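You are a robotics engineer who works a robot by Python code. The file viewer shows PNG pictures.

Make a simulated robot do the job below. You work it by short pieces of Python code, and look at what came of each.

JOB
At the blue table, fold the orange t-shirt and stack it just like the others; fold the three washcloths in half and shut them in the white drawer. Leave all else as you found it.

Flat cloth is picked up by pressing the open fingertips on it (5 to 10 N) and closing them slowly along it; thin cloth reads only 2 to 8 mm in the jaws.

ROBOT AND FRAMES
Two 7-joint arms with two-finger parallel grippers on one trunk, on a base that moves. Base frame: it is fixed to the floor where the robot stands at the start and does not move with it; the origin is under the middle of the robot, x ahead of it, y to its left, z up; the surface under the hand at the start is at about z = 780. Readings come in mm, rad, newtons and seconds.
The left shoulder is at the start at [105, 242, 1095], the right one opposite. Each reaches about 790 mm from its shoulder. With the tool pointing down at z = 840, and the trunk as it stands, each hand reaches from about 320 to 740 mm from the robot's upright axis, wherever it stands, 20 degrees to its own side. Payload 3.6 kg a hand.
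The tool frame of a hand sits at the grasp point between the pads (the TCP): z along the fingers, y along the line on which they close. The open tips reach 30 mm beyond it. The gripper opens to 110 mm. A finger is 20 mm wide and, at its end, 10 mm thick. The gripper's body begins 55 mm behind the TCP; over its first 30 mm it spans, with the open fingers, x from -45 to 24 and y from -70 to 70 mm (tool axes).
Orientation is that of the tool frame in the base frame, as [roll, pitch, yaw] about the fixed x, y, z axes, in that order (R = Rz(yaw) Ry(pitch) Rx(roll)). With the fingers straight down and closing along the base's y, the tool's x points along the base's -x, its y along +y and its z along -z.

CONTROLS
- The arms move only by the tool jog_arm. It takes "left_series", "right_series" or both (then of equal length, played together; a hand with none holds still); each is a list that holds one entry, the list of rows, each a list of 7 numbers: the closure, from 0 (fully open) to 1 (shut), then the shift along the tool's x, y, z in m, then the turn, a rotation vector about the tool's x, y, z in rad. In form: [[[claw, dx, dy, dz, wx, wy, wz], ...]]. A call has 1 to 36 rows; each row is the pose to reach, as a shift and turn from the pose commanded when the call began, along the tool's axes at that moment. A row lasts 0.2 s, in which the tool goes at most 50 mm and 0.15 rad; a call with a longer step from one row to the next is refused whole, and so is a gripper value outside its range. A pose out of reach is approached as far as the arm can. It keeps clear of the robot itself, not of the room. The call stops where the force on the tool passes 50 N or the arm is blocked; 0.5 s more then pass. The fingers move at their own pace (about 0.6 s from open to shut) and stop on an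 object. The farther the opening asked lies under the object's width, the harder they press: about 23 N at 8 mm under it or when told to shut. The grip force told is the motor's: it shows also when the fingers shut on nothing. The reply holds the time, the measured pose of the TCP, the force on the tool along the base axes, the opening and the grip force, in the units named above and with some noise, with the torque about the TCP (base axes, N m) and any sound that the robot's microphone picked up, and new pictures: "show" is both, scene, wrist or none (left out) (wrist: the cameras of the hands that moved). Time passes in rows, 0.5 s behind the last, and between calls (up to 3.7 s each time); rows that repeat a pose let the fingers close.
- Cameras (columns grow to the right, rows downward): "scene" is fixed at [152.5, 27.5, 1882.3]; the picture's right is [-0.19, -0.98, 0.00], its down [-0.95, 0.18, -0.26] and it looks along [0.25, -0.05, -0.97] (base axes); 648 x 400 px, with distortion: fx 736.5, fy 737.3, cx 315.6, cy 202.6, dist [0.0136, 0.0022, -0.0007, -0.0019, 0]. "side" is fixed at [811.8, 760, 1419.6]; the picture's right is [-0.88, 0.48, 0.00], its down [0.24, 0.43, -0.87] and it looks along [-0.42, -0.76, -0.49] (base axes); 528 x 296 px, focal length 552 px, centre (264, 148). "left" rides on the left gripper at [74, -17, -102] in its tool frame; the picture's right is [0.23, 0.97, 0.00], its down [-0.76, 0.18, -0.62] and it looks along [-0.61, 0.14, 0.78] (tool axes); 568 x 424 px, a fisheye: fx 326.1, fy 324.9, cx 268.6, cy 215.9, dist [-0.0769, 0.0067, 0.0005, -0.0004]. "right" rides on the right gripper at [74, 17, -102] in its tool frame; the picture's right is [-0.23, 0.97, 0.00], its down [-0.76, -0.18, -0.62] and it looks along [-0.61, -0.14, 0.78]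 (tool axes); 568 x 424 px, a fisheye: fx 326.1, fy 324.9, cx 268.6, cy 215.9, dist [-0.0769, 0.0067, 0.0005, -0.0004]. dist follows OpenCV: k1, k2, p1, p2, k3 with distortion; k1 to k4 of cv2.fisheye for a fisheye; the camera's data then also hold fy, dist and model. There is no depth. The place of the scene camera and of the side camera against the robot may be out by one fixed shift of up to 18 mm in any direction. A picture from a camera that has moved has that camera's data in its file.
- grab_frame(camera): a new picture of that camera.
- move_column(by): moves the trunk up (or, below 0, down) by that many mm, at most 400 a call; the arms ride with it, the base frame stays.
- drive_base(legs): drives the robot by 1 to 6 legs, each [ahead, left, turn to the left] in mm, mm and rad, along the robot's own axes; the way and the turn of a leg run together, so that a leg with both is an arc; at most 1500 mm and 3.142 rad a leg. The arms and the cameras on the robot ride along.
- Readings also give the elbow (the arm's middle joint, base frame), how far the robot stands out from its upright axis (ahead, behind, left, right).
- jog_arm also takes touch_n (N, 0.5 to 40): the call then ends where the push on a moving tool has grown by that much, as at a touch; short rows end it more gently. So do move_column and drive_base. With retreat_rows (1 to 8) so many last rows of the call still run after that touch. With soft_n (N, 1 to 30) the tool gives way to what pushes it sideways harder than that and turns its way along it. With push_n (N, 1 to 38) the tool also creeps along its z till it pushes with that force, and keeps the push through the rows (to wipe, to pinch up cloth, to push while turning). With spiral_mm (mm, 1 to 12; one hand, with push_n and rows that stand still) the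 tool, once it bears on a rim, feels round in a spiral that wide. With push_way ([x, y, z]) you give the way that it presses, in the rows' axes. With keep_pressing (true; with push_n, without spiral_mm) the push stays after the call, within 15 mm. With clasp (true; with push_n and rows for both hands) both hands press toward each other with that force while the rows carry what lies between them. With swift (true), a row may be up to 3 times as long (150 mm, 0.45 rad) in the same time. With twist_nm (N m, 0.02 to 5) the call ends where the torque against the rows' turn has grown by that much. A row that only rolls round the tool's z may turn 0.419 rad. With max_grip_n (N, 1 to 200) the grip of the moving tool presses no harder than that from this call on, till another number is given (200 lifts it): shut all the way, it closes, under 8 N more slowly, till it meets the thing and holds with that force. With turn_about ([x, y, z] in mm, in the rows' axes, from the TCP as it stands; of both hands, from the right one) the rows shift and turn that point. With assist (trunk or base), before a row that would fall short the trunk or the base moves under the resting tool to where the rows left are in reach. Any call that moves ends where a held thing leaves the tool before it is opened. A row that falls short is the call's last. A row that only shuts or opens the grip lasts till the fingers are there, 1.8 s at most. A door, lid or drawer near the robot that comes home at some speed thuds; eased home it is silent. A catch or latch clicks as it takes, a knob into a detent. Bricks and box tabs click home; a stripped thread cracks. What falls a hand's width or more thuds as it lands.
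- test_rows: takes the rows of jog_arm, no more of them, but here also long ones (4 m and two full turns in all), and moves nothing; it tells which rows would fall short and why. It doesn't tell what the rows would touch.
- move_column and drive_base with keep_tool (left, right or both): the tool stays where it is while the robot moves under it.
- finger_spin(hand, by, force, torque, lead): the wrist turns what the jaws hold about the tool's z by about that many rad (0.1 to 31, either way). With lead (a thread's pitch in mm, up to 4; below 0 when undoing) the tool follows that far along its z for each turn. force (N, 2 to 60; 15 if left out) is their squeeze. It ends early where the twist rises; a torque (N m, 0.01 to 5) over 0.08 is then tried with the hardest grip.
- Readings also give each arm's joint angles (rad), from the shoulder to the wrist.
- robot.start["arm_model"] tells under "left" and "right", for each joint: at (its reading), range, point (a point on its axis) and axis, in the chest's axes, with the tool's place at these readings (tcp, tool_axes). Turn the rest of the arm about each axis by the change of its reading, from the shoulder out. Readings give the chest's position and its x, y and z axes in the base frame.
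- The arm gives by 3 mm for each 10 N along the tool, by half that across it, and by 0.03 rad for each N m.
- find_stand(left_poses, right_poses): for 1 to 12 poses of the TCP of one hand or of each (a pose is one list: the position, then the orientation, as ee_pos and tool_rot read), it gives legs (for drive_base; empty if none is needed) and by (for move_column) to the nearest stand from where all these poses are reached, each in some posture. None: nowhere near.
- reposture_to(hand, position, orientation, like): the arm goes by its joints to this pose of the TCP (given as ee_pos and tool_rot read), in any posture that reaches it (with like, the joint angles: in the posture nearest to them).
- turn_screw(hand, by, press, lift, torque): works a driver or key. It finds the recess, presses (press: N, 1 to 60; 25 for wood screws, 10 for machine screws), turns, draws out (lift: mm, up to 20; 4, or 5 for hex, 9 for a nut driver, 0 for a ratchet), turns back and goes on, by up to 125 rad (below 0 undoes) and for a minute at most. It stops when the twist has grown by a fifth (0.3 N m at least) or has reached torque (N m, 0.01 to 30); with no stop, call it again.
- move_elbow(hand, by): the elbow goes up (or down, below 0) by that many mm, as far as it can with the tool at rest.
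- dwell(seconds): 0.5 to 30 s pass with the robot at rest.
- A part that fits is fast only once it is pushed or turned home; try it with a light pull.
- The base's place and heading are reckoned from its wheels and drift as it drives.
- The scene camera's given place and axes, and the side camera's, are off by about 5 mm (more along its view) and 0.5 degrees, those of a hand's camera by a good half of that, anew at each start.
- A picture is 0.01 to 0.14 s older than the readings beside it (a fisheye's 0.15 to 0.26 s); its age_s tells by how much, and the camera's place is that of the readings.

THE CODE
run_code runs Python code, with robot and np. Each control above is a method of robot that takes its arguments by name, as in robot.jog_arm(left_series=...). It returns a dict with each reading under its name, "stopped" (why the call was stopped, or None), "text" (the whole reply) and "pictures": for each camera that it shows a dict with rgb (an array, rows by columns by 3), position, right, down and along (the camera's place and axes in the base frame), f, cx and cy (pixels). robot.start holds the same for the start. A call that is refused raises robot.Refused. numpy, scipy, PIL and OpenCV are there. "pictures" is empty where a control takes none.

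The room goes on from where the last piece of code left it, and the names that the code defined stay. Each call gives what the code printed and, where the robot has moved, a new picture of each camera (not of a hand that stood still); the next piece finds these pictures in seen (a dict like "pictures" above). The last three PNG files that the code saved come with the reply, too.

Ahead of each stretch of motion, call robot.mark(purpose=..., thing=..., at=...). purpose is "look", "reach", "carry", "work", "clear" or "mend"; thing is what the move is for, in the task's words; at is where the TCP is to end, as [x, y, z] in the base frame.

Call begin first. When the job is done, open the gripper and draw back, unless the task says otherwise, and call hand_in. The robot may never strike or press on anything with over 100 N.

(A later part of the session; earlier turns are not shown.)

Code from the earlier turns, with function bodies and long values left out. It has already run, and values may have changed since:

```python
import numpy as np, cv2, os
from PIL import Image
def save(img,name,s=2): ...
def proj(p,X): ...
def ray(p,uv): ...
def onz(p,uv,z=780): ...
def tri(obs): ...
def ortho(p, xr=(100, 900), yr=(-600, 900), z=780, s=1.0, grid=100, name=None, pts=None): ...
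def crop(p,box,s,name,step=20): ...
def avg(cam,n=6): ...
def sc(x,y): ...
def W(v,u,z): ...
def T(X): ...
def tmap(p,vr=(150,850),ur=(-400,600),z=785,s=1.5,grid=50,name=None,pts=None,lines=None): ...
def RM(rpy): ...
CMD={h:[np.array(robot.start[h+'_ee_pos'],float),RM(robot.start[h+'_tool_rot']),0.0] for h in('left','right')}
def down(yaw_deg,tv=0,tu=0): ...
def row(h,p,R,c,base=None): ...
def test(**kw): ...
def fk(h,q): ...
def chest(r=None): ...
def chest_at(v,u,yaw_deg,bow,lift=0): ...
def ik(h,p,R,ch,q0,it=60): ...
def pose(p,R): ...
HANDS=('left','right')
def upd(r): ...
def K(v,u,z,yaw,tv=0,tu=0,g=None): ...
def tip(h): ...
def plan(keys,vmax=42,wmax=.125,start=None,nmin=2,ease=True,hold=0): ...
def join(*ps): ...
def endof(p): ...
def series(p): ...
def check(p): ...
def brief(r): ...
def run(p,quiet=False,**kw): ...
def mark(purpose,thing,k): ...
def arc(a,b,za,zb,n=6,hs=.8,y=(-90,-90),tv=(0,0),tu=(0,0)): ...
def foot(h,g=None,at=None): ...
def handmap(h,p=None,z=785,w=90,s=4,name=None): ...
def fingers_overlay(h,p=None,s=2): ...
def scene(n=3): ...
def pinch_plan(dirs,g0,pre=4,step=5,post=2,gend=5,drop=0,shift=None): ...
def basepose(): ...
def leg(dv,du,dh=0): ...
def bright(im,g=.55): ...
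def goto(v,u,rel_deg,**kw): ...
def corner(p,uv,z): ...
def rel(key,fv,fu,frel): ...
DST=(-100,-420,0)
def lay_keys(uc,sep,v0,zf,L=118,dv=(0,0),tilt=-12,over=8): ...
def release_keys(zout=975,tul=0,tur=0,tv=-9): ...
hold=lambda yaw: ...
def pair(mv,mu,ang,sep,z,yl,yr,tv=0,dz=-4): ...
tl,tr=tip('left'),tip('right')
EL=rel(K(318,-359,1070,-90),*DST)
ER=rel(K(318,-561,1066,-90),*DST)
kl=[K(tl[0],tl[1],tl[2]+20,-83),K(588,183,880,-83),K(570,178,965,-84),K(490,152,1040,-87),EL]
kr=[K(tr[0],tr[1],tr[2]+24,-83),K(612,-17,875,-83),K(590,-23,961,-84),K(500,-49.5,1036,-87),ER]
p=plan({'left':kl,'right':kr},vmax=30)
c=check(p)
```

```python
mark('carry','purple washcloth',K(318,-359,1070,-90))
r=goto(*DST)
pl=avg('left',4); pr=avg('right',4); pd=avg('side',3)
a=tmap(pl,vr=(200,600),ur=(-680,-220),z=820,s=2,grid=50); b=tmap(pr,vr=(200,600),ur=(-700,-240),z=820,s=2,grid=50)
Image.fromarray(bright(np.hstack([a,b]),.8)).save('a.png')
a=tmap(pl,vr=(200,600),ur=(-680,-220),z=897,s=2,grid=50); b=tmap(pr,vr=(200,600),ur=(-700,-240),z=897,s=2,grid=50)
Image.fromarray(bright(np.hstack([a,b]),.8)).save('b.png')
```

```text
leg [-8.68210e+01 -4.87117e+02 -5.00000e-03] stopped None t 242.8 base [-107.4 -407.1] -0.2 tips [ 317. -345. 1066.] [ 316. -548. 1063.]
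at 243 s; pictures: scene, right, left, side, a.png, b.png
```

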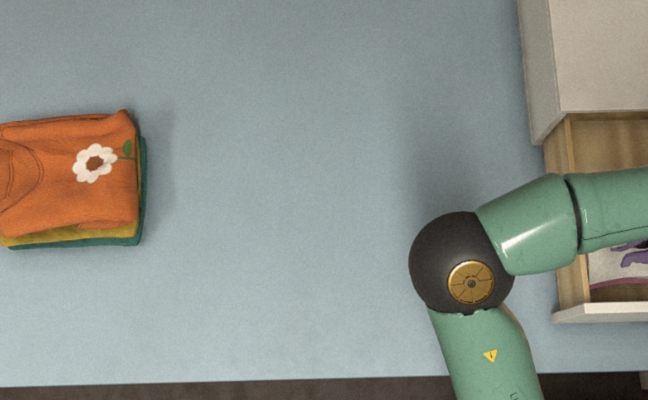

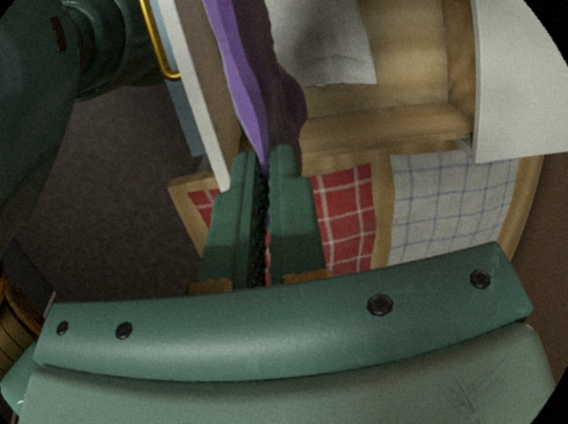

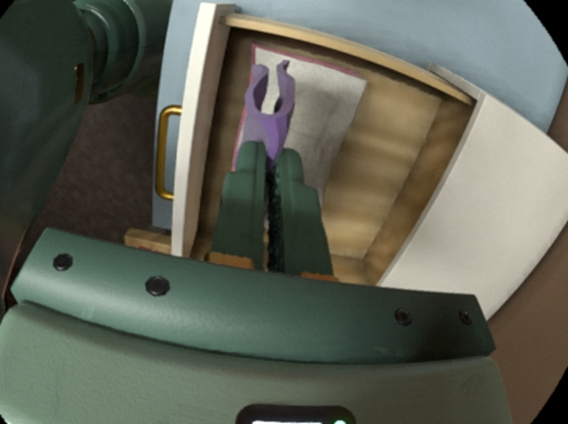

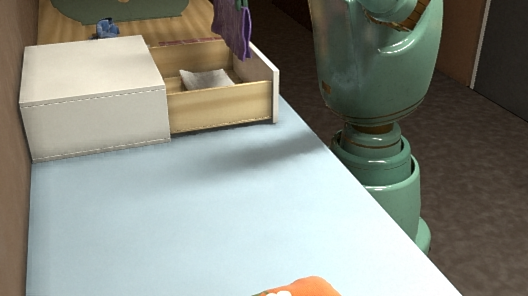

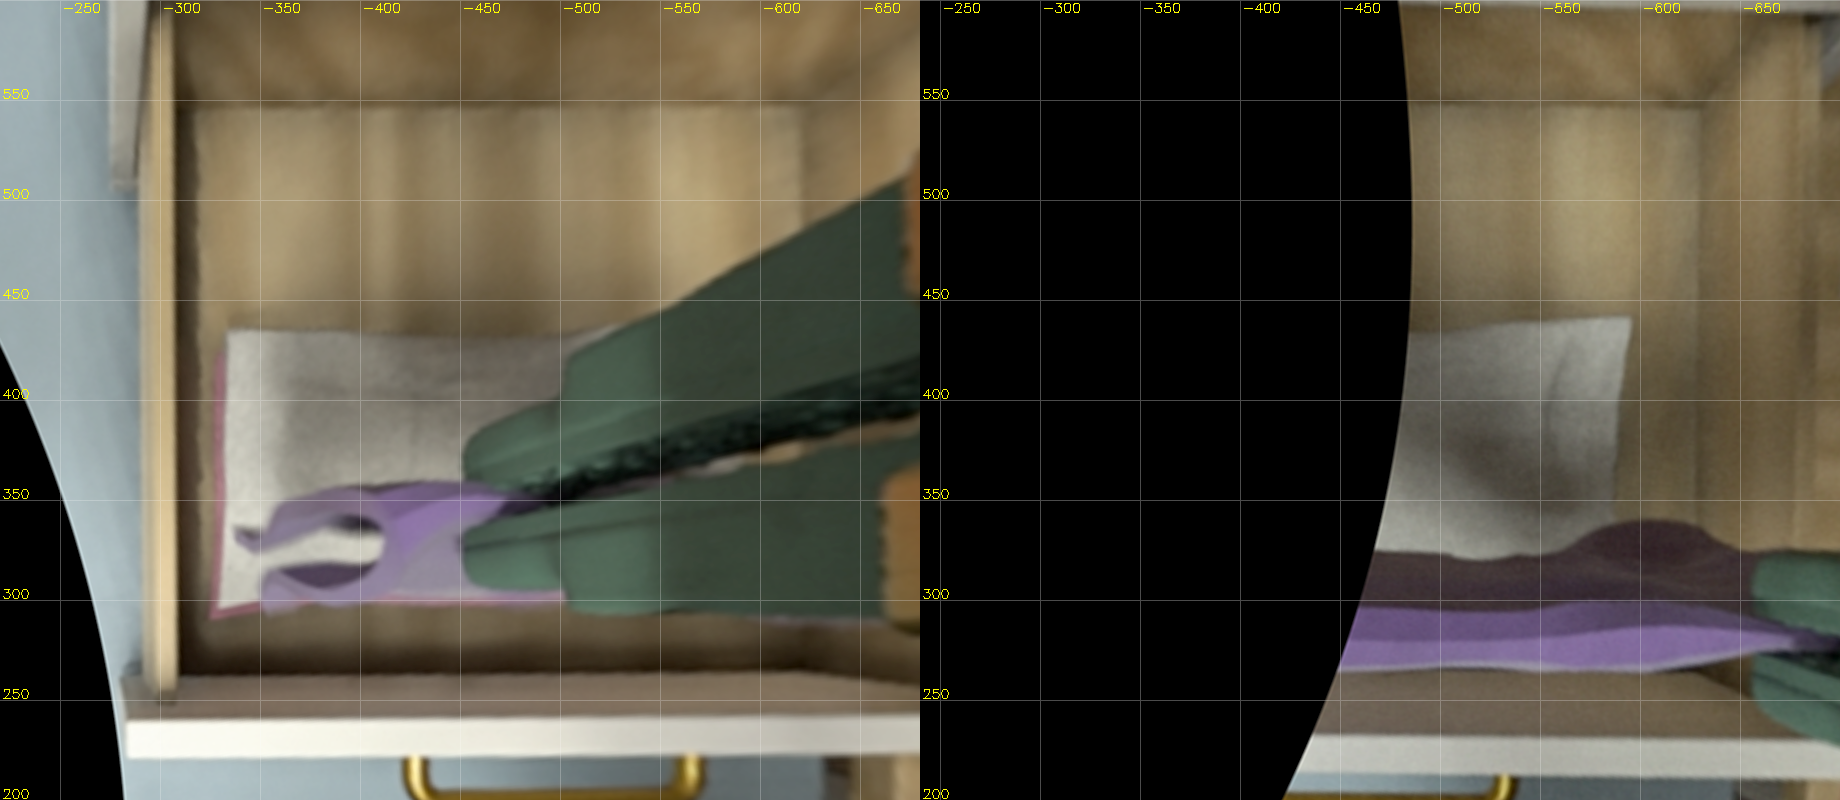

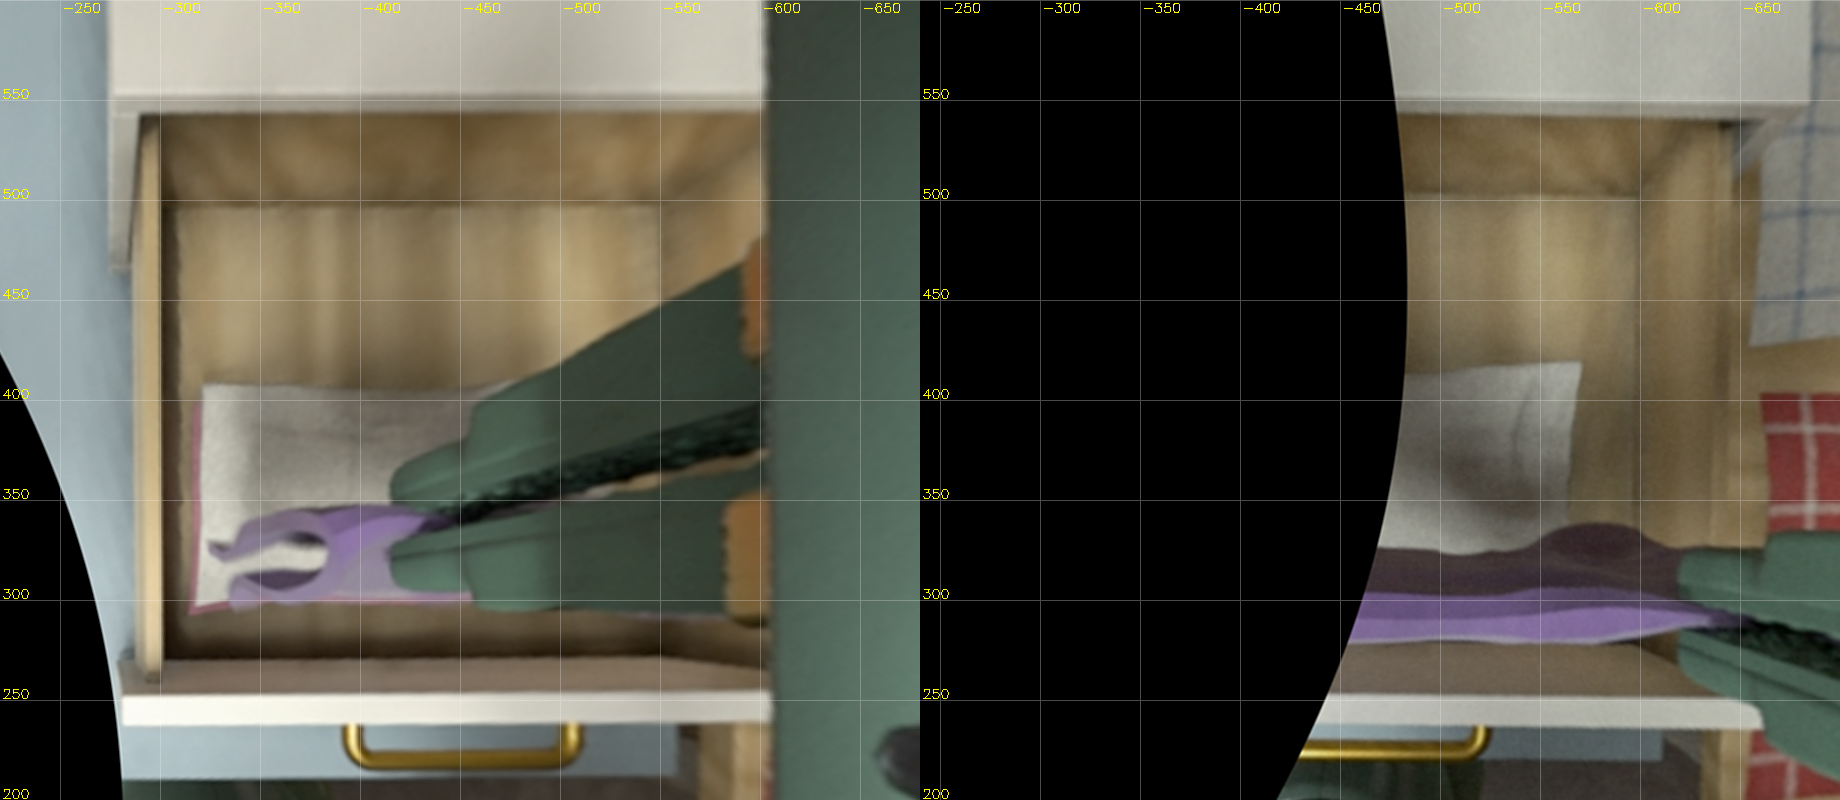

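```python
KS=[(297,1025,0),(280,975,0),(279,939,0),(304,928,0),(346,915,-3),(389,882,-6),(421,833,-9)]
kl=[K(v,-356 if i==0 else -360,z,-90,tv) for i,(v,z,tv) in enumerate(KS)]
kr=[K(v+1,-558 if i==0 else -562,z-4,-90,tv) for i,(v,z,tv) in enumerate(KS)]
p=plan({'left':kl,'right':kr},vmax=22)
c=check(p); print(c)
if 'every row' in c:
    mark('carry','purple washcloth',kl[-1])
    r=run(p,show='both')
    pl=avg('left',4); pr=avg('right',4); pd=avg('side',3)
    a=tmap(pl,vr=(240,520),ur=(-500,-260),z=826,s=3,grid=20); b=tmap(pr,vr=(240,520),ur=(-660,-420),z=822,s=3,grid=20)
    Image.fromarray(bright(np.hstack([a,b]),.7)).save('a.png')
```

```text
16 rows: every row is in reach
t=247.8 stopped=None
 left: tip=[ 421.4 -360.8  833. ] gap=4.3 grip=22.4 F=[-0.6, 0.1, 0.6] q=[ 1.74  0.27 -1.61  1.4   2.28 -1.9   0.17]
 right: tip=[ 421.9 -562.9  829.1] gap=4.3 grip=14.8 F=[0.2, -0.1, 0.6] q=[ 1.92  0.52 -1.87  1.56 -1.85  1.69 -1.1 ] 
 left joints allow a turn about the tool's z of: [3.665, -3.491] | right joints allow a turn about the tool's z of: [4.538, -1.92]
at 248 s; pictures: scene, right, left, side, a.png
```

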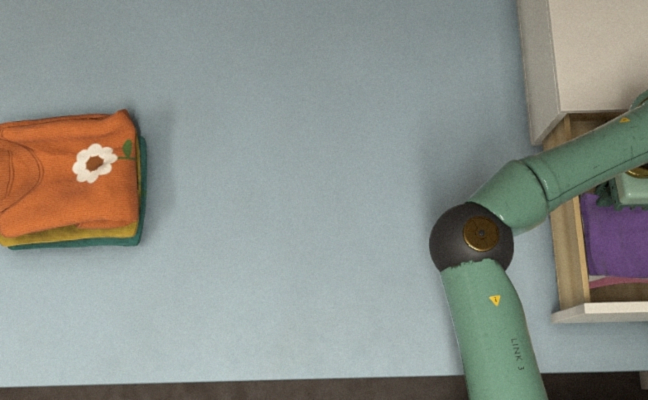

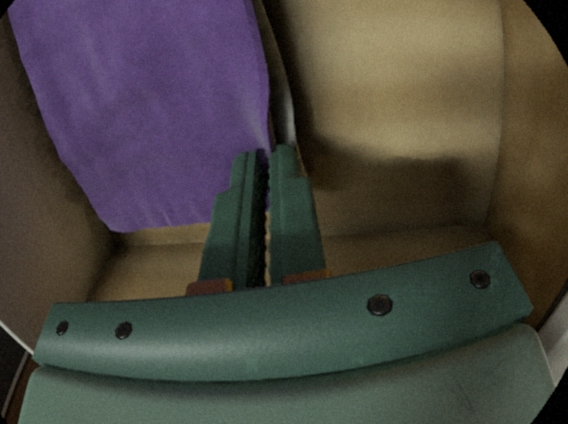

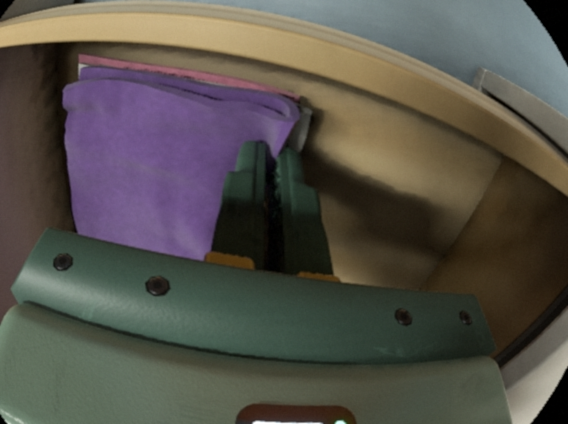

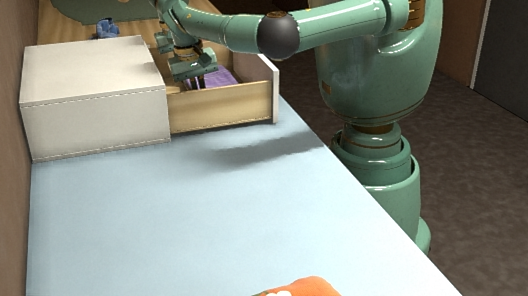

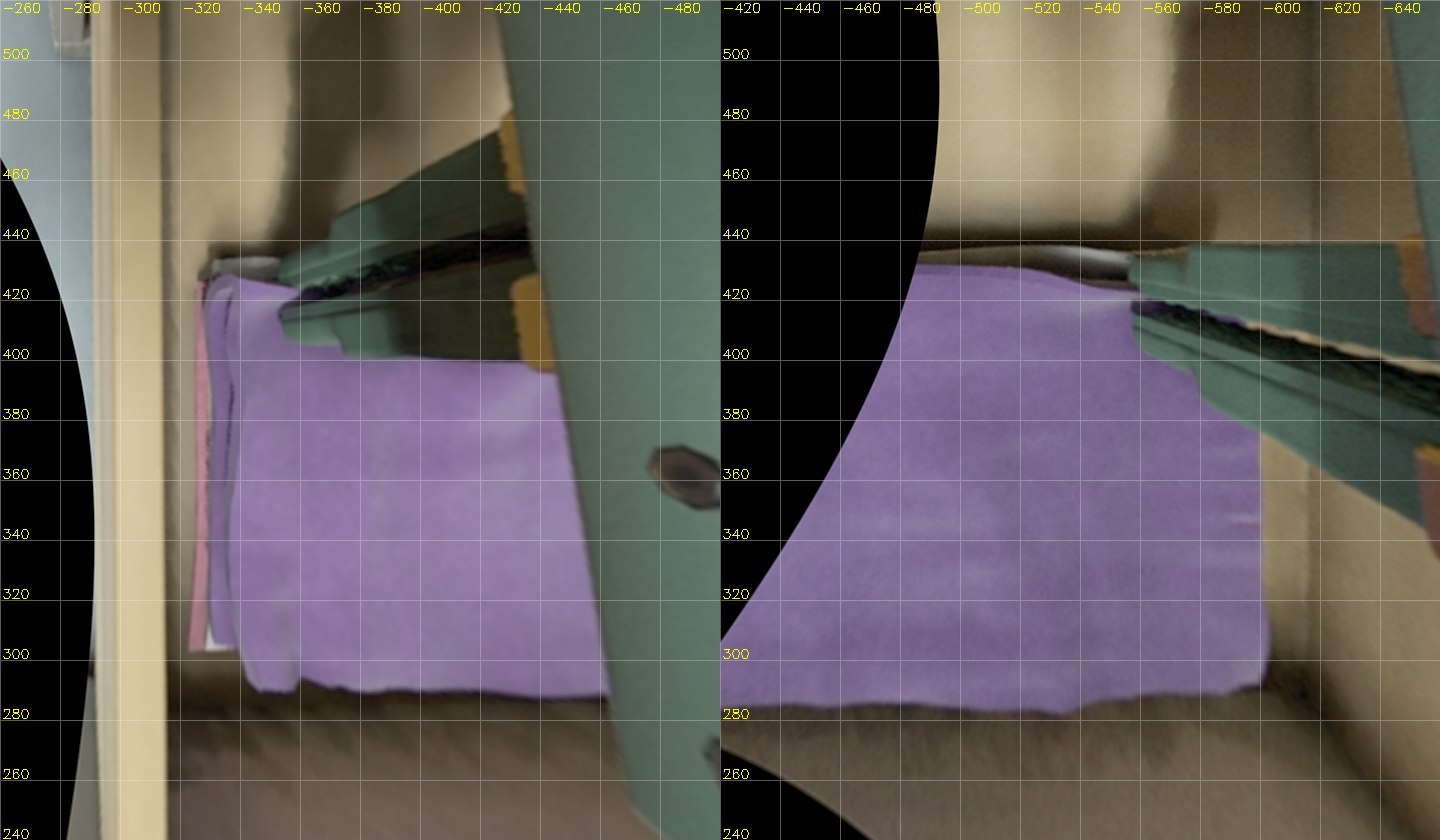

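```python
p=release_keys()
c=check(p); print(c)
if 'every row' in c:
    mark('clear','purple washcloth',p['left'][-1][0])
    r=run(p,show='both')
    pl=avg('left',5); pr=avg('right',5); pd=avg('side',4); ps=scene(3)
    a=tmap(pl,vr=(200,560),ur=(-620,-260),z=828,s=2.4,grid=20); b=tmap(pr,vr=(200,560),ur=(-700,-380),z=824,s=2.4,grid=20)
    Image.fromarray(bright(np.hstack([a,b]),.7)).save('a.png')
    crop(pd,(140,10,300,140),6,'b.png')
```

```text
9 rows: every row is in reach
t=250.2 stopped=None
 left: tip=[ 405.7 -360.9  974.5] gap=44.4 grip=0.1 F=[-0.3, 0.4, 0.2] q=[ 2.07  0.33 -1.59  1.61  2.47 -2.    0.37]
 right: tip=[ 406.8 -562.3  975.4] gap=44.5 grip=0.0 F=[0.2, 0.2, 0.7] q=[ 2.22  0.61 -1.79  1.75 -1.83  1.86 -1.06] 
 left joints allow a turn about the tool's z of: [4.014, -3.316] | right joints allow a turn about the tool's z of: [4.538, -1.92]
at 250 s; pictures: scene, right, left, side, a.png, b.png
```

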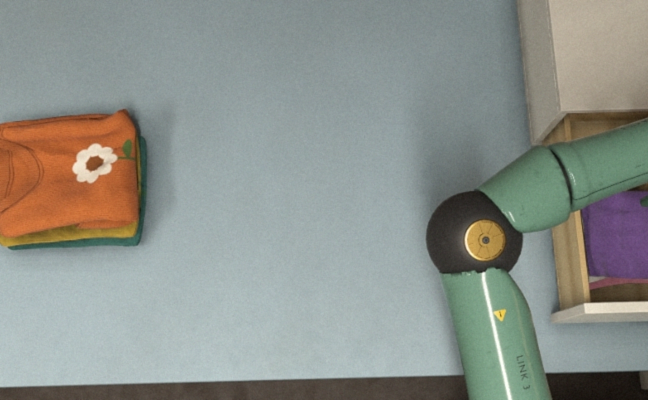

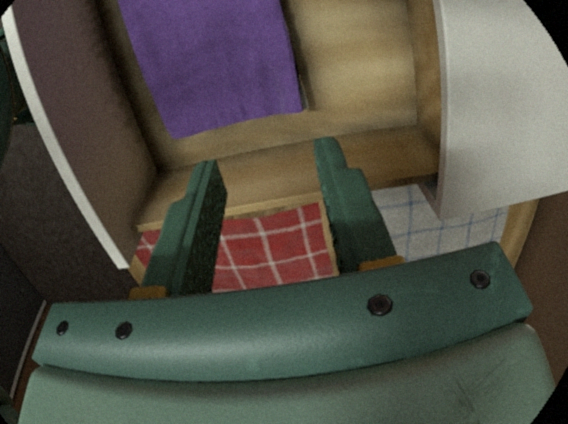

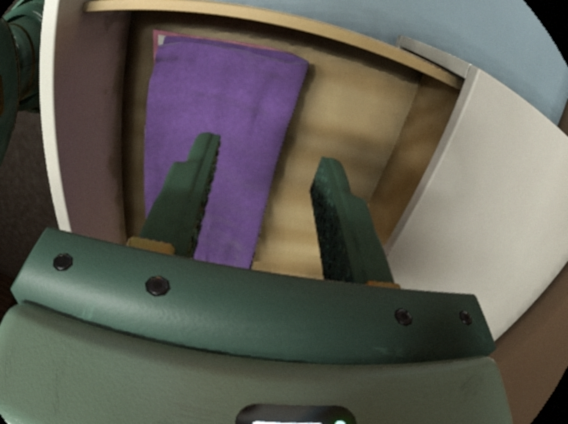

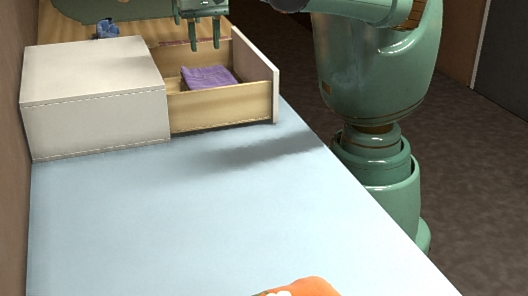

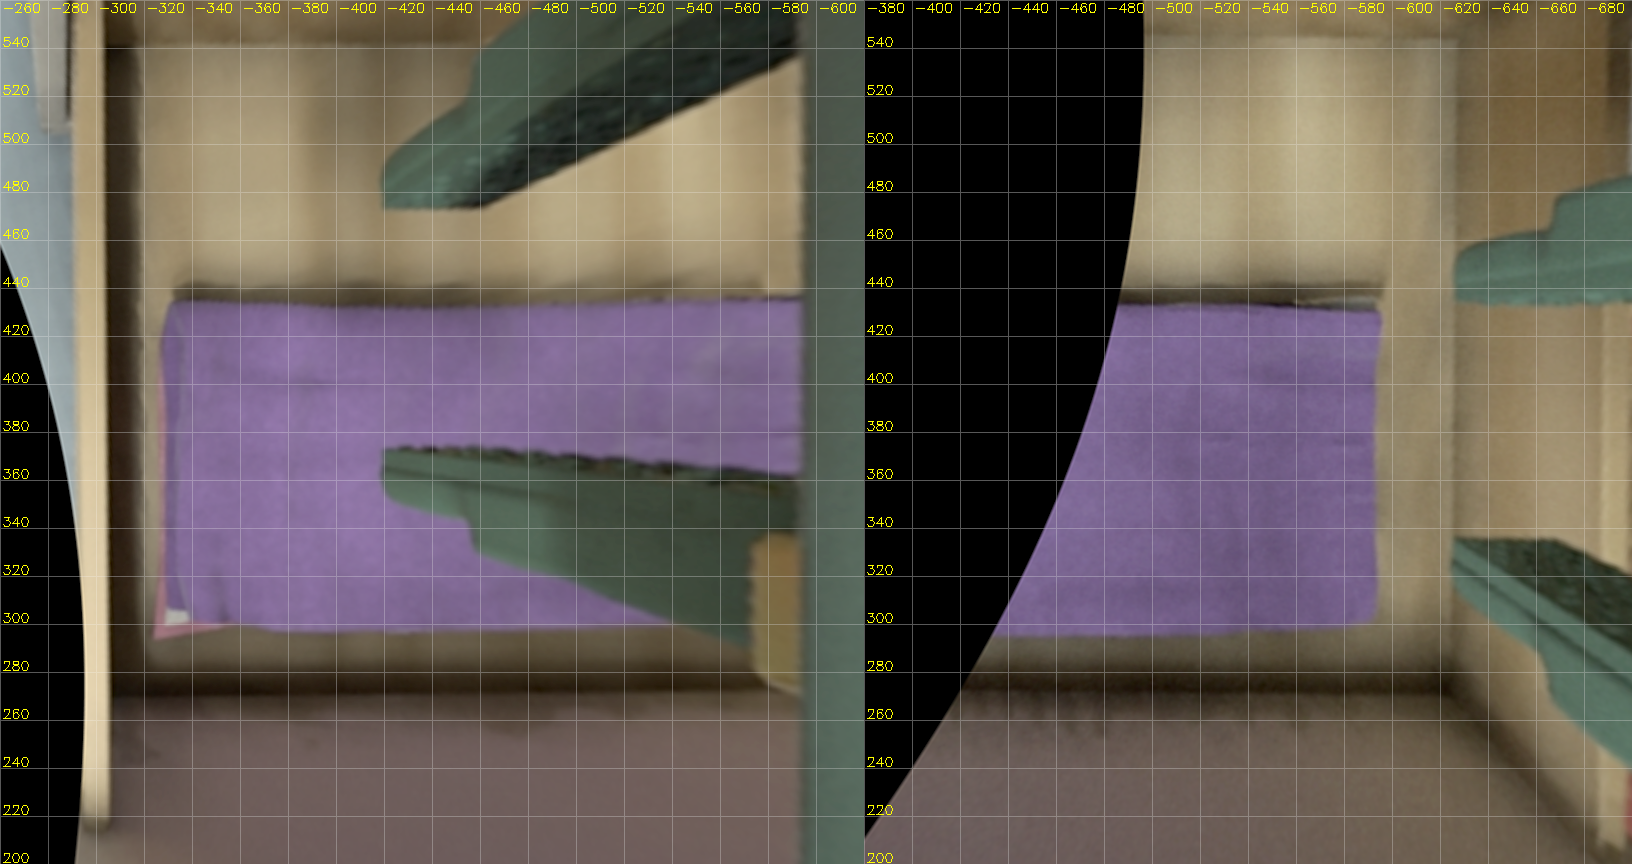

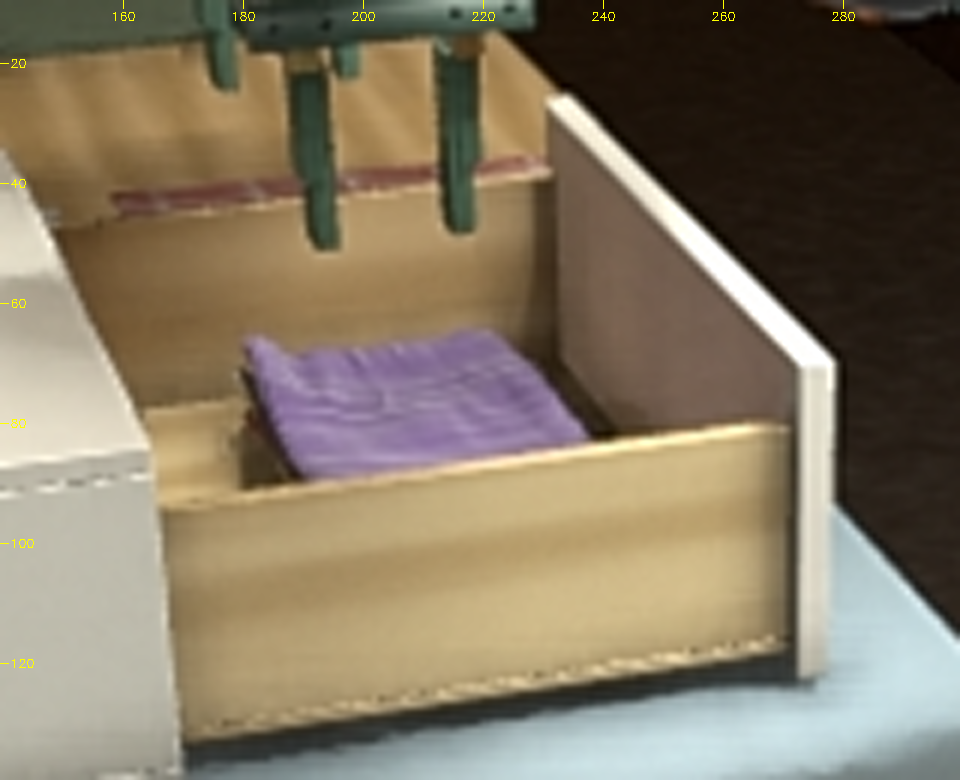

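```python
kl=[K(310,-405,978,-90,2,g=22),K(215,-448,962,-90,4,g=4),K(190,-458,915,-90,5,g=0),K(190,-458,864,-90,5,g=0)]
kr=[K(375,-620,990,-88,0,g=60),K(335,-680,1000,-85,0,g=80),K(318,-700,1003,-84,0,g=90),K(310,-710,1005,-84,0,g=90)]
p=plan({'left':kl,'right':kr},vmax=32)
print(check(p))
p2=plan({'left':[K(470,-458,864,-90,5)]},start=endof(p),vmax=30)
print(check({'left':p['left']+p2['left'],'right':p['right']+[p['right'][-1]]*len(p2['left'])}))
```

```text
11 rows: every row is in reach
22 rows: every row is in reach
at 250 s; pictures: scene, side
```

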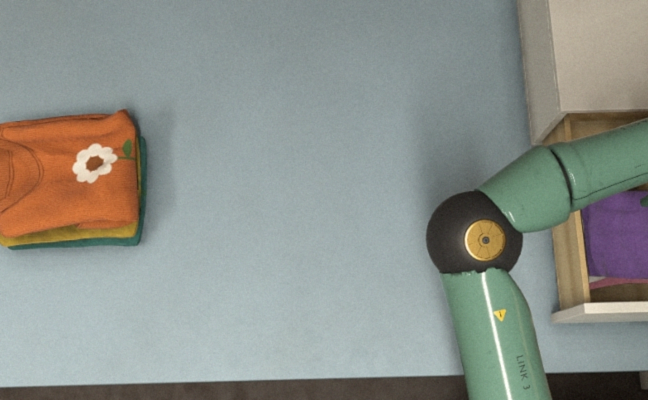

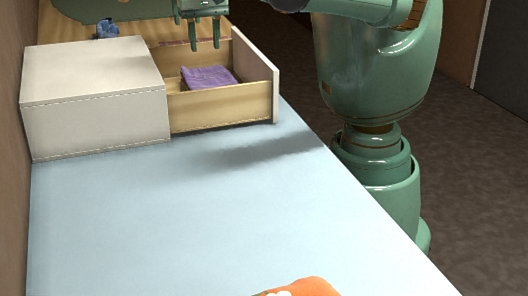

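```python
mark('reach','white drawer',kl[-1])
r=run(p,show='both')
pl=avg('left',4); pd=avg('side',4)
pb=dict(pl); pb['rgb']=bright(pl['rgb'],.8)
handmap('left',pb,z=879,w=100,s=4,name='a.png'); crop(pd,(200,10,360,160),6,'b.png')
```

```text
t=252.9 stopped=None
 left: tip=[ 190.4 -458.3  863.4] gap=0.0 grip=18.2 F=[-0.1, 0.1, -0.2] q=[ 2.04 -0.05 -1.75  2.15  2.07 -1.6   1.1 ]
 right: tip=[ 310.5 -710.6 1004.5] gap=89.5 grip=0.0 F=[0.3, -0.1, 0.7] q=[ 2.5   1.16 -1.92  2.14 -1.89  2.06 -1.43] 
 left joints allow a turn about the tool's z of: [0.349, 0.0] | right joints allow a turn about the tool's z of: [4.538, -1.571]
at 253 s; pictures: scene, right, left, side, a.png, b.png
```

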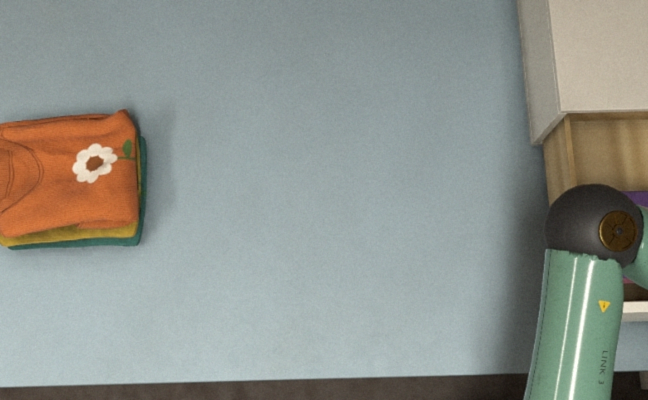

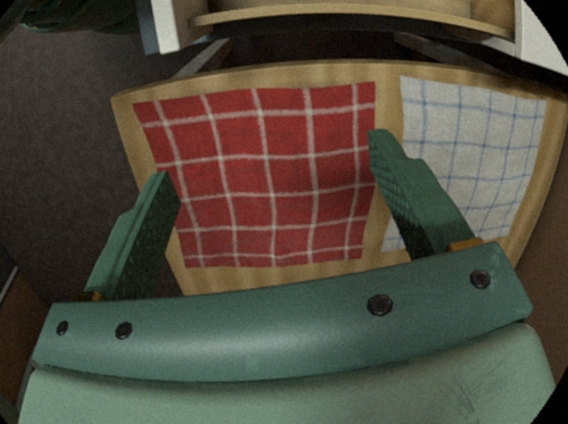

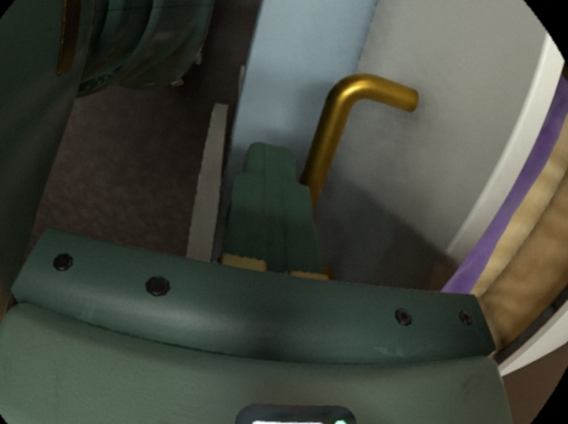

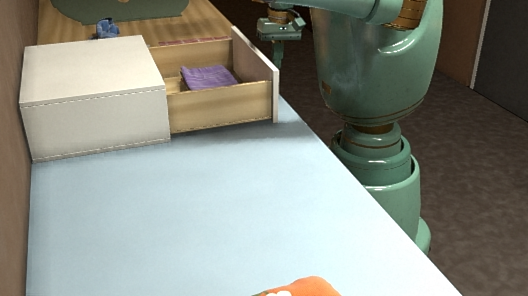

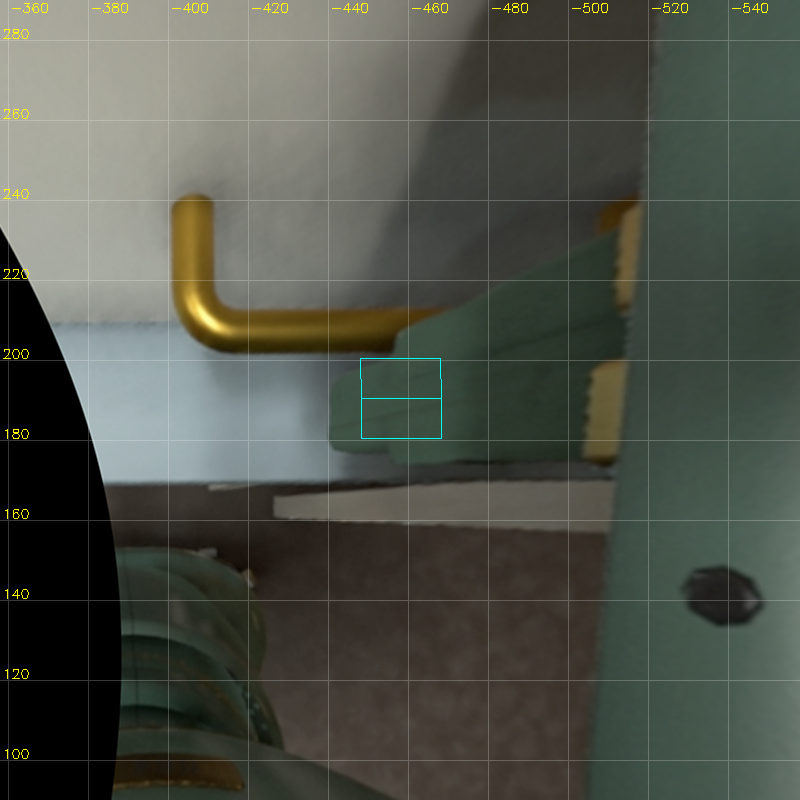

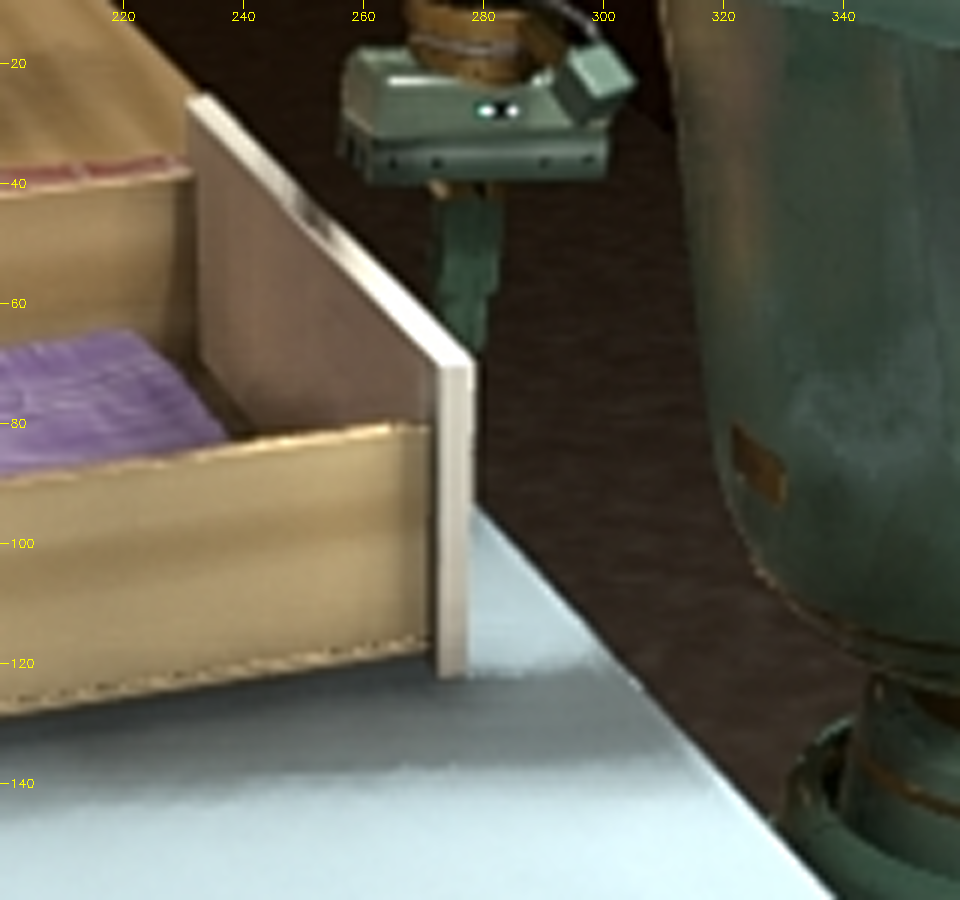

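```python
a=plan({'left':[K(192,-461,857,-90,7),K(200,-462,857,-90,8)]},vmax=6,nmin=3,ease=False)
b=plan({'left':[K(434,-462,857,-90,8)]},start=endof(a),vmax=17)
p=join(a,b); print(check(p))
mark('work','white drawer',K(459,-462,857,-90,8))
r=run(p,show='both')
```

```text
18 rows: left hand would fall short: row 1, 2 (row 1: the arm would meet the robot's body; short by 5.0 mm and 0.017 rad; another posture of the arm reaches the last pose; with assist the robot looks for a place from which the rows are in reach)
t=253.2 stopped=None
 left: tip=[ 190.3 -458.4  863.4] gap=0.0 grip=17.9 F=[0.0, 0.5, -0.2] q=[ 2.04 -0.05 -1.75  2.15  2.07 -1.6   1.1 ]
 right: tip=[ 310.5 -710.4 1004.4] gap=89.5 grip=0.0 F=[0.1, -0.1, 0.6] q=[ 2.5   1.16 -1.92  2.14 -1.89  2.06 -1.43] 
 left hand out of reach, approached as far as the arm can: row 1 (row 1: the arm would meet the robot's body; short by 5.0 mm and 0.017 rad) | left joints allow a turn about the tool's z of: [0.349, 0.0]
at 253 s; pictures: scene, side
```

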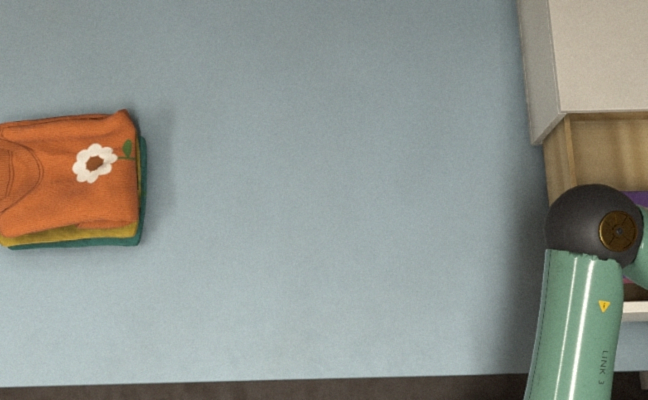

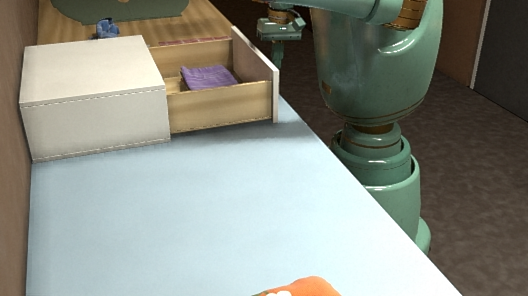

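```python
a=plan({'left':[K(194,-458.5,858,-90,4.5),K(202,-459,858,-90,4.5)]},vmax=6,nmin=3,ease=False)
b=plan({'left':[K(434,-461,857,-90,8)]},start=endof(a),vmax=17)
p=join(a,b); c=check(p); print(c)
if 'every row' in c:
    mark('work','white drawer',K(459,-461,857,-90,8))
    r=run(p,show='both')
    pl=avg('left',3); pd=avg('side',4); crop(pd,(100,10,260,160),6,'b.png')
```

```text
18 rows: every row is in reach
t=257.2 stopped=None
 left: tip=[ 432.7 -459.9  857.5] gap=0.0 grip=17.6 F=[-3.3, 3.6, 0.9] q=[ 1.86  0.04 -1.7   1.4   2.04 -1.71  0.33]
 right: tip=[ 310.1 -710.1 1004.6] gap=89.5 grip=0.0 F=[0.3, 0.0, 0.6] q=[ 2.5   1.16 -1.92  2.14 -1.89  2.06 -1.43] 
 left joints allow a turn about the tool's z of: [3.491, -3.316]
at 257 s; pictures: scene, left, side, b.png
```

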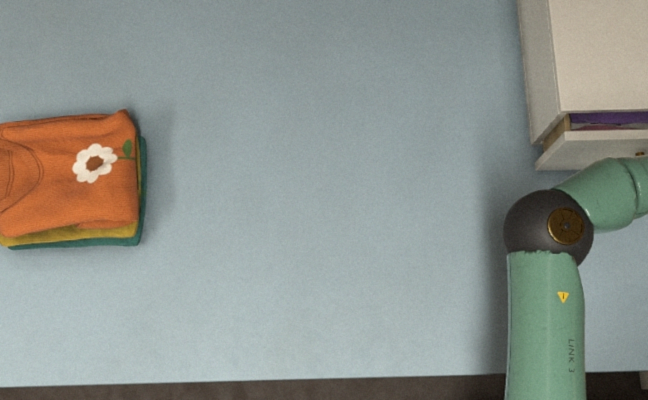

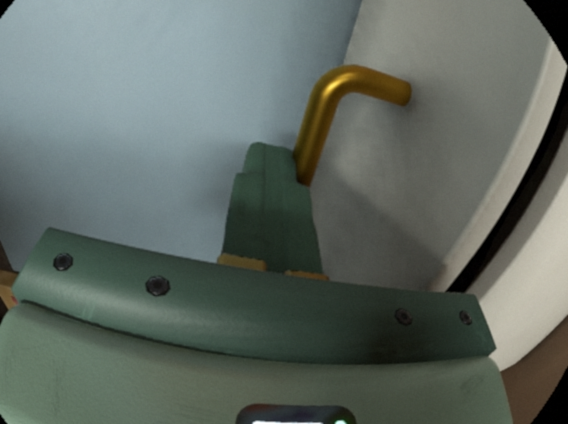

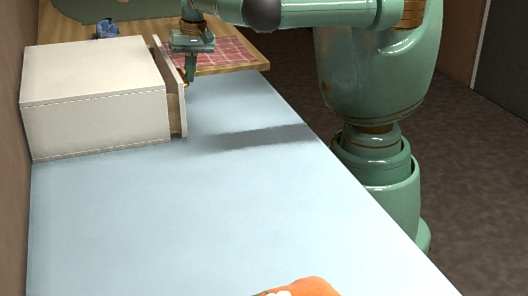

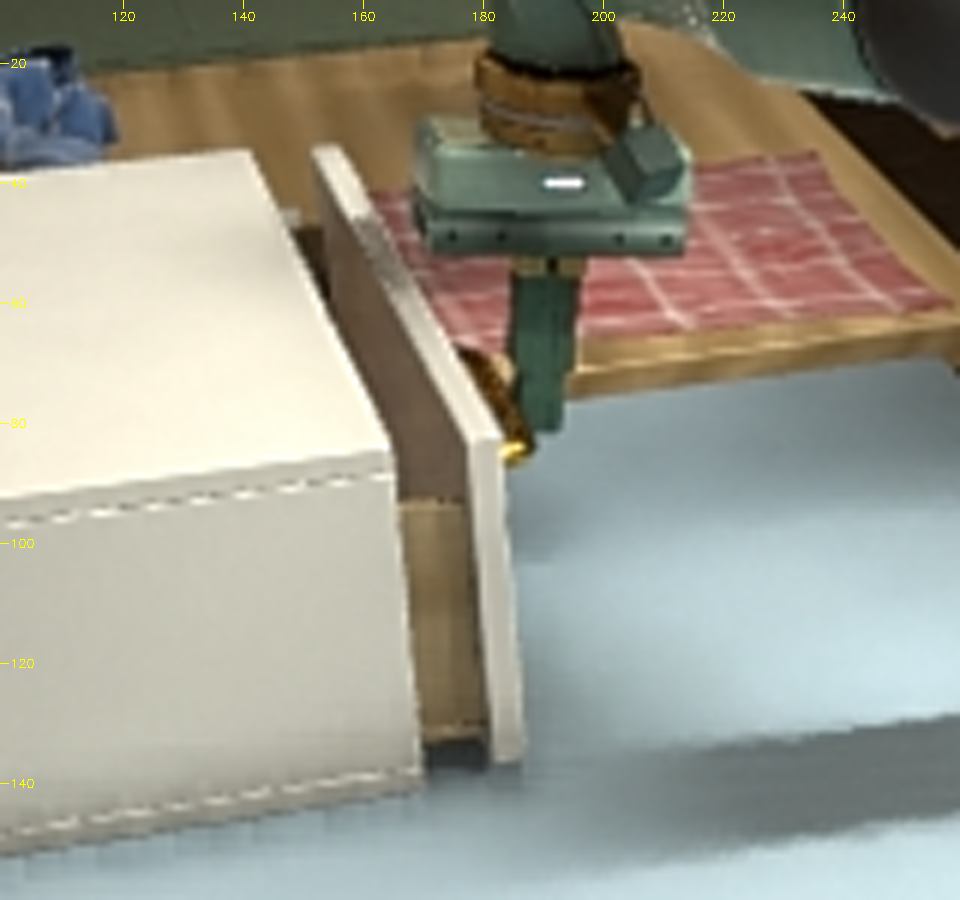

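```python
p=plan({'left':[K(467,-460,857.5,-90,8)]},vmax=4,ease=False); c=check(p); print(c)
if 'every row' in c:
    r=run(p,touch_n=9,show='both')
    pd=avg('side',5); crop(pd,(100,10,260,160),6,'b.png')
    ps=scene(4); crop(ps,(490,60,648,220),5,'a.png')
```

```text
9 rows: every row is in reach
t=259.6 stopped=stopped in row 9 (left hand): the force on the tool changed by as much as was asked; the commanded pose now lies on the row's line, as far along as the tool got
 left: tip=[ 459.9 -460.2  857.4] gap=0.0 grip=18.2 F=[-5.1, 4.1, 1.0] q=[ 1.84 -0.   -1.68  1.25  2.03 -1.73  0.22]
 right: tip=[ 309.9 -710.2 1004.7] gap=89.5 grip=0.1 F=[0.0, 0.0, 0.5] q=[ 2.5   1.16 -1.92  2.14 -1.89  2.06 -1.43] 
 left joints allow a turn about the tool's z of: [3.316, -3.316] | heard: thud | stopped in row 9 (left hand): the force on the tool changed by as much as was asked; the commanded pose now lies on the row's line, as far along as the tool got
at 260 s; pictures: scene, left, side, b.png, a.png
```

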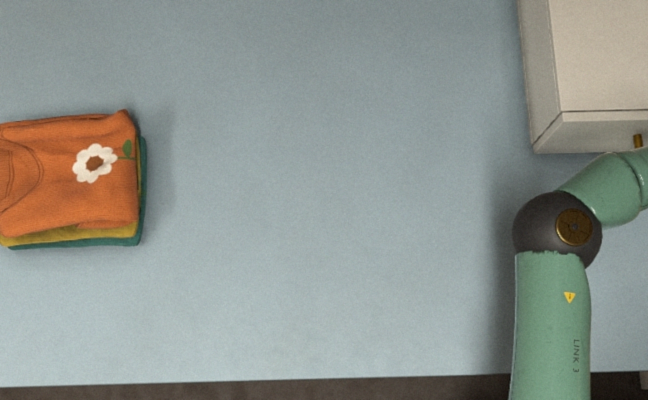

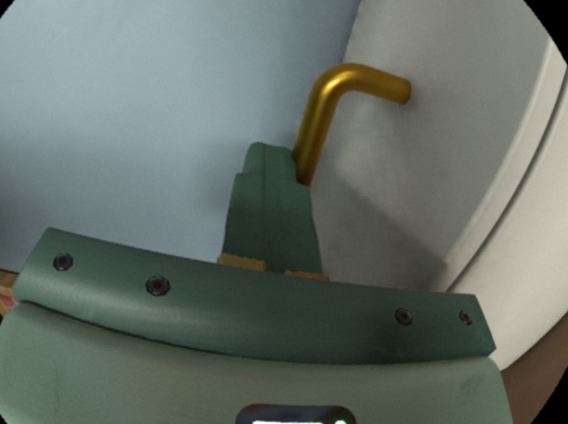

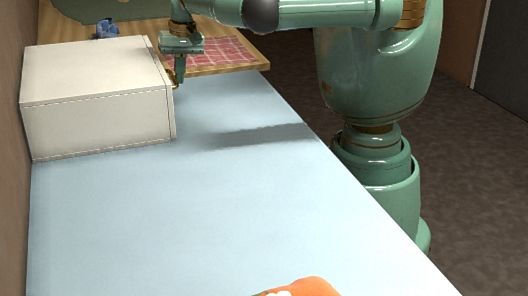

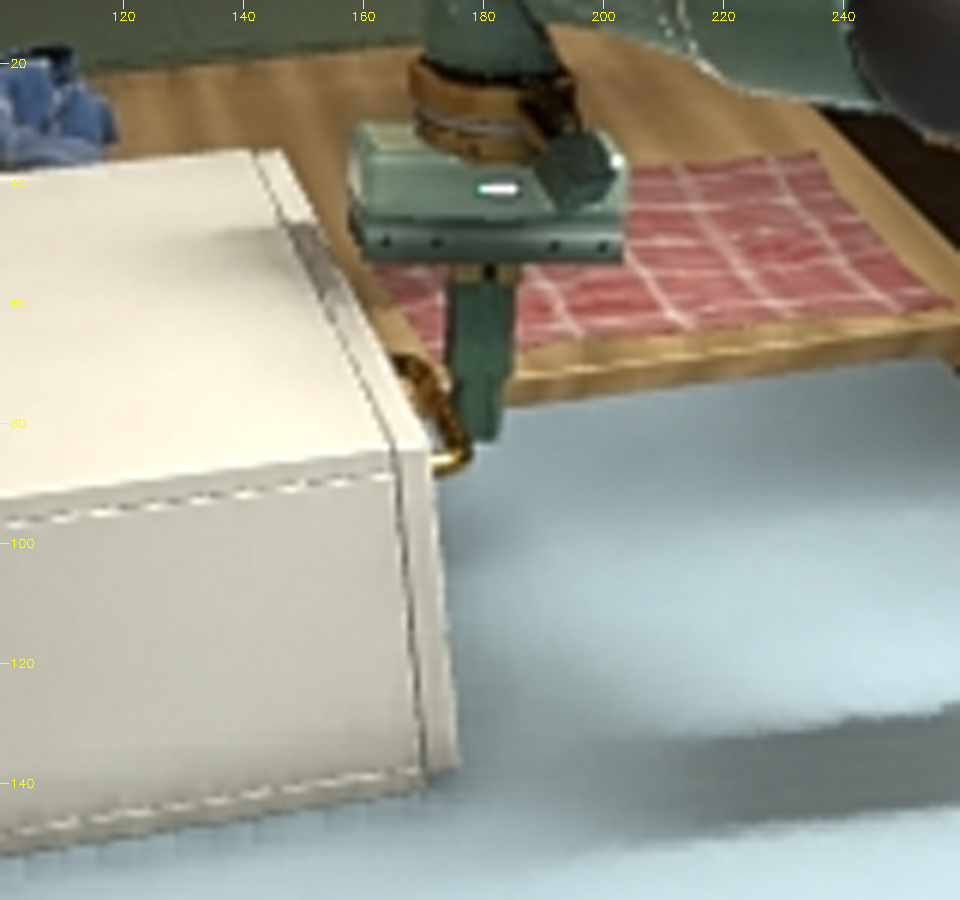

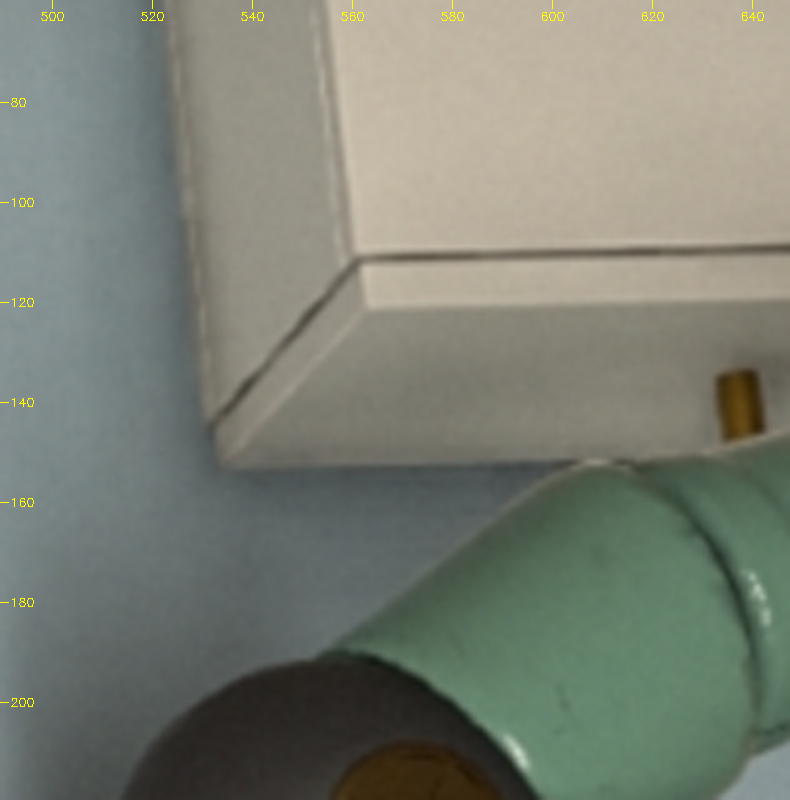

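```python
kl=[K(432,-458,866,-90,6,g=0),K(375,-410,925,-88,3,g=40),K(320,-300,1005,-84,0,g=90)]
p=plan({'left':kl},vmax=34); c=check(p); print(c)
if 'every row' in c:
    mark('clear','white drawer',kl[-1])
    r=run(p,show='both')
    ps=scene(6); pd=avg('side',6)
    crop(ps,(0,70,200,280),5,'a.png'); crop(pd,(0,10,260,180),4,'b.png')
    p0=robot.start['pictures']
    Image.fromarray(np.vstack([np.hstack([p0['scene']['rgb'],ps['rgb']]),np.hstack([cv2.resize(p0['side']['rgb'],(648,363)),cv2.resize(pd['rgb'],(648,363))])])).save('c.png')
```

```text
9 rows: every row is in reach
t=261.9 stopped=None
 left: tip=[ 320.3 -299.9 1002.7] gap=90.0 grip=0.0 F=[0.4, -0.2, -0.3] q=[ 2.26  0.6  -1.65  2.04  2.58 -1.89  0.56]
 right: tip=[ 310.5 -710.4 1004.3] gap=89.5 grip=0.1 F=[0.3, 0.0, 0.7] q=[ 2.5   1.16 -1.92  2.14 -1.89  2.06 -1.43] 
 left joints allow a turn about the tool's z of: [4.189, -3.142]
at 262 s; pictures: scene, left, side, a.png, b.png, c.png
```

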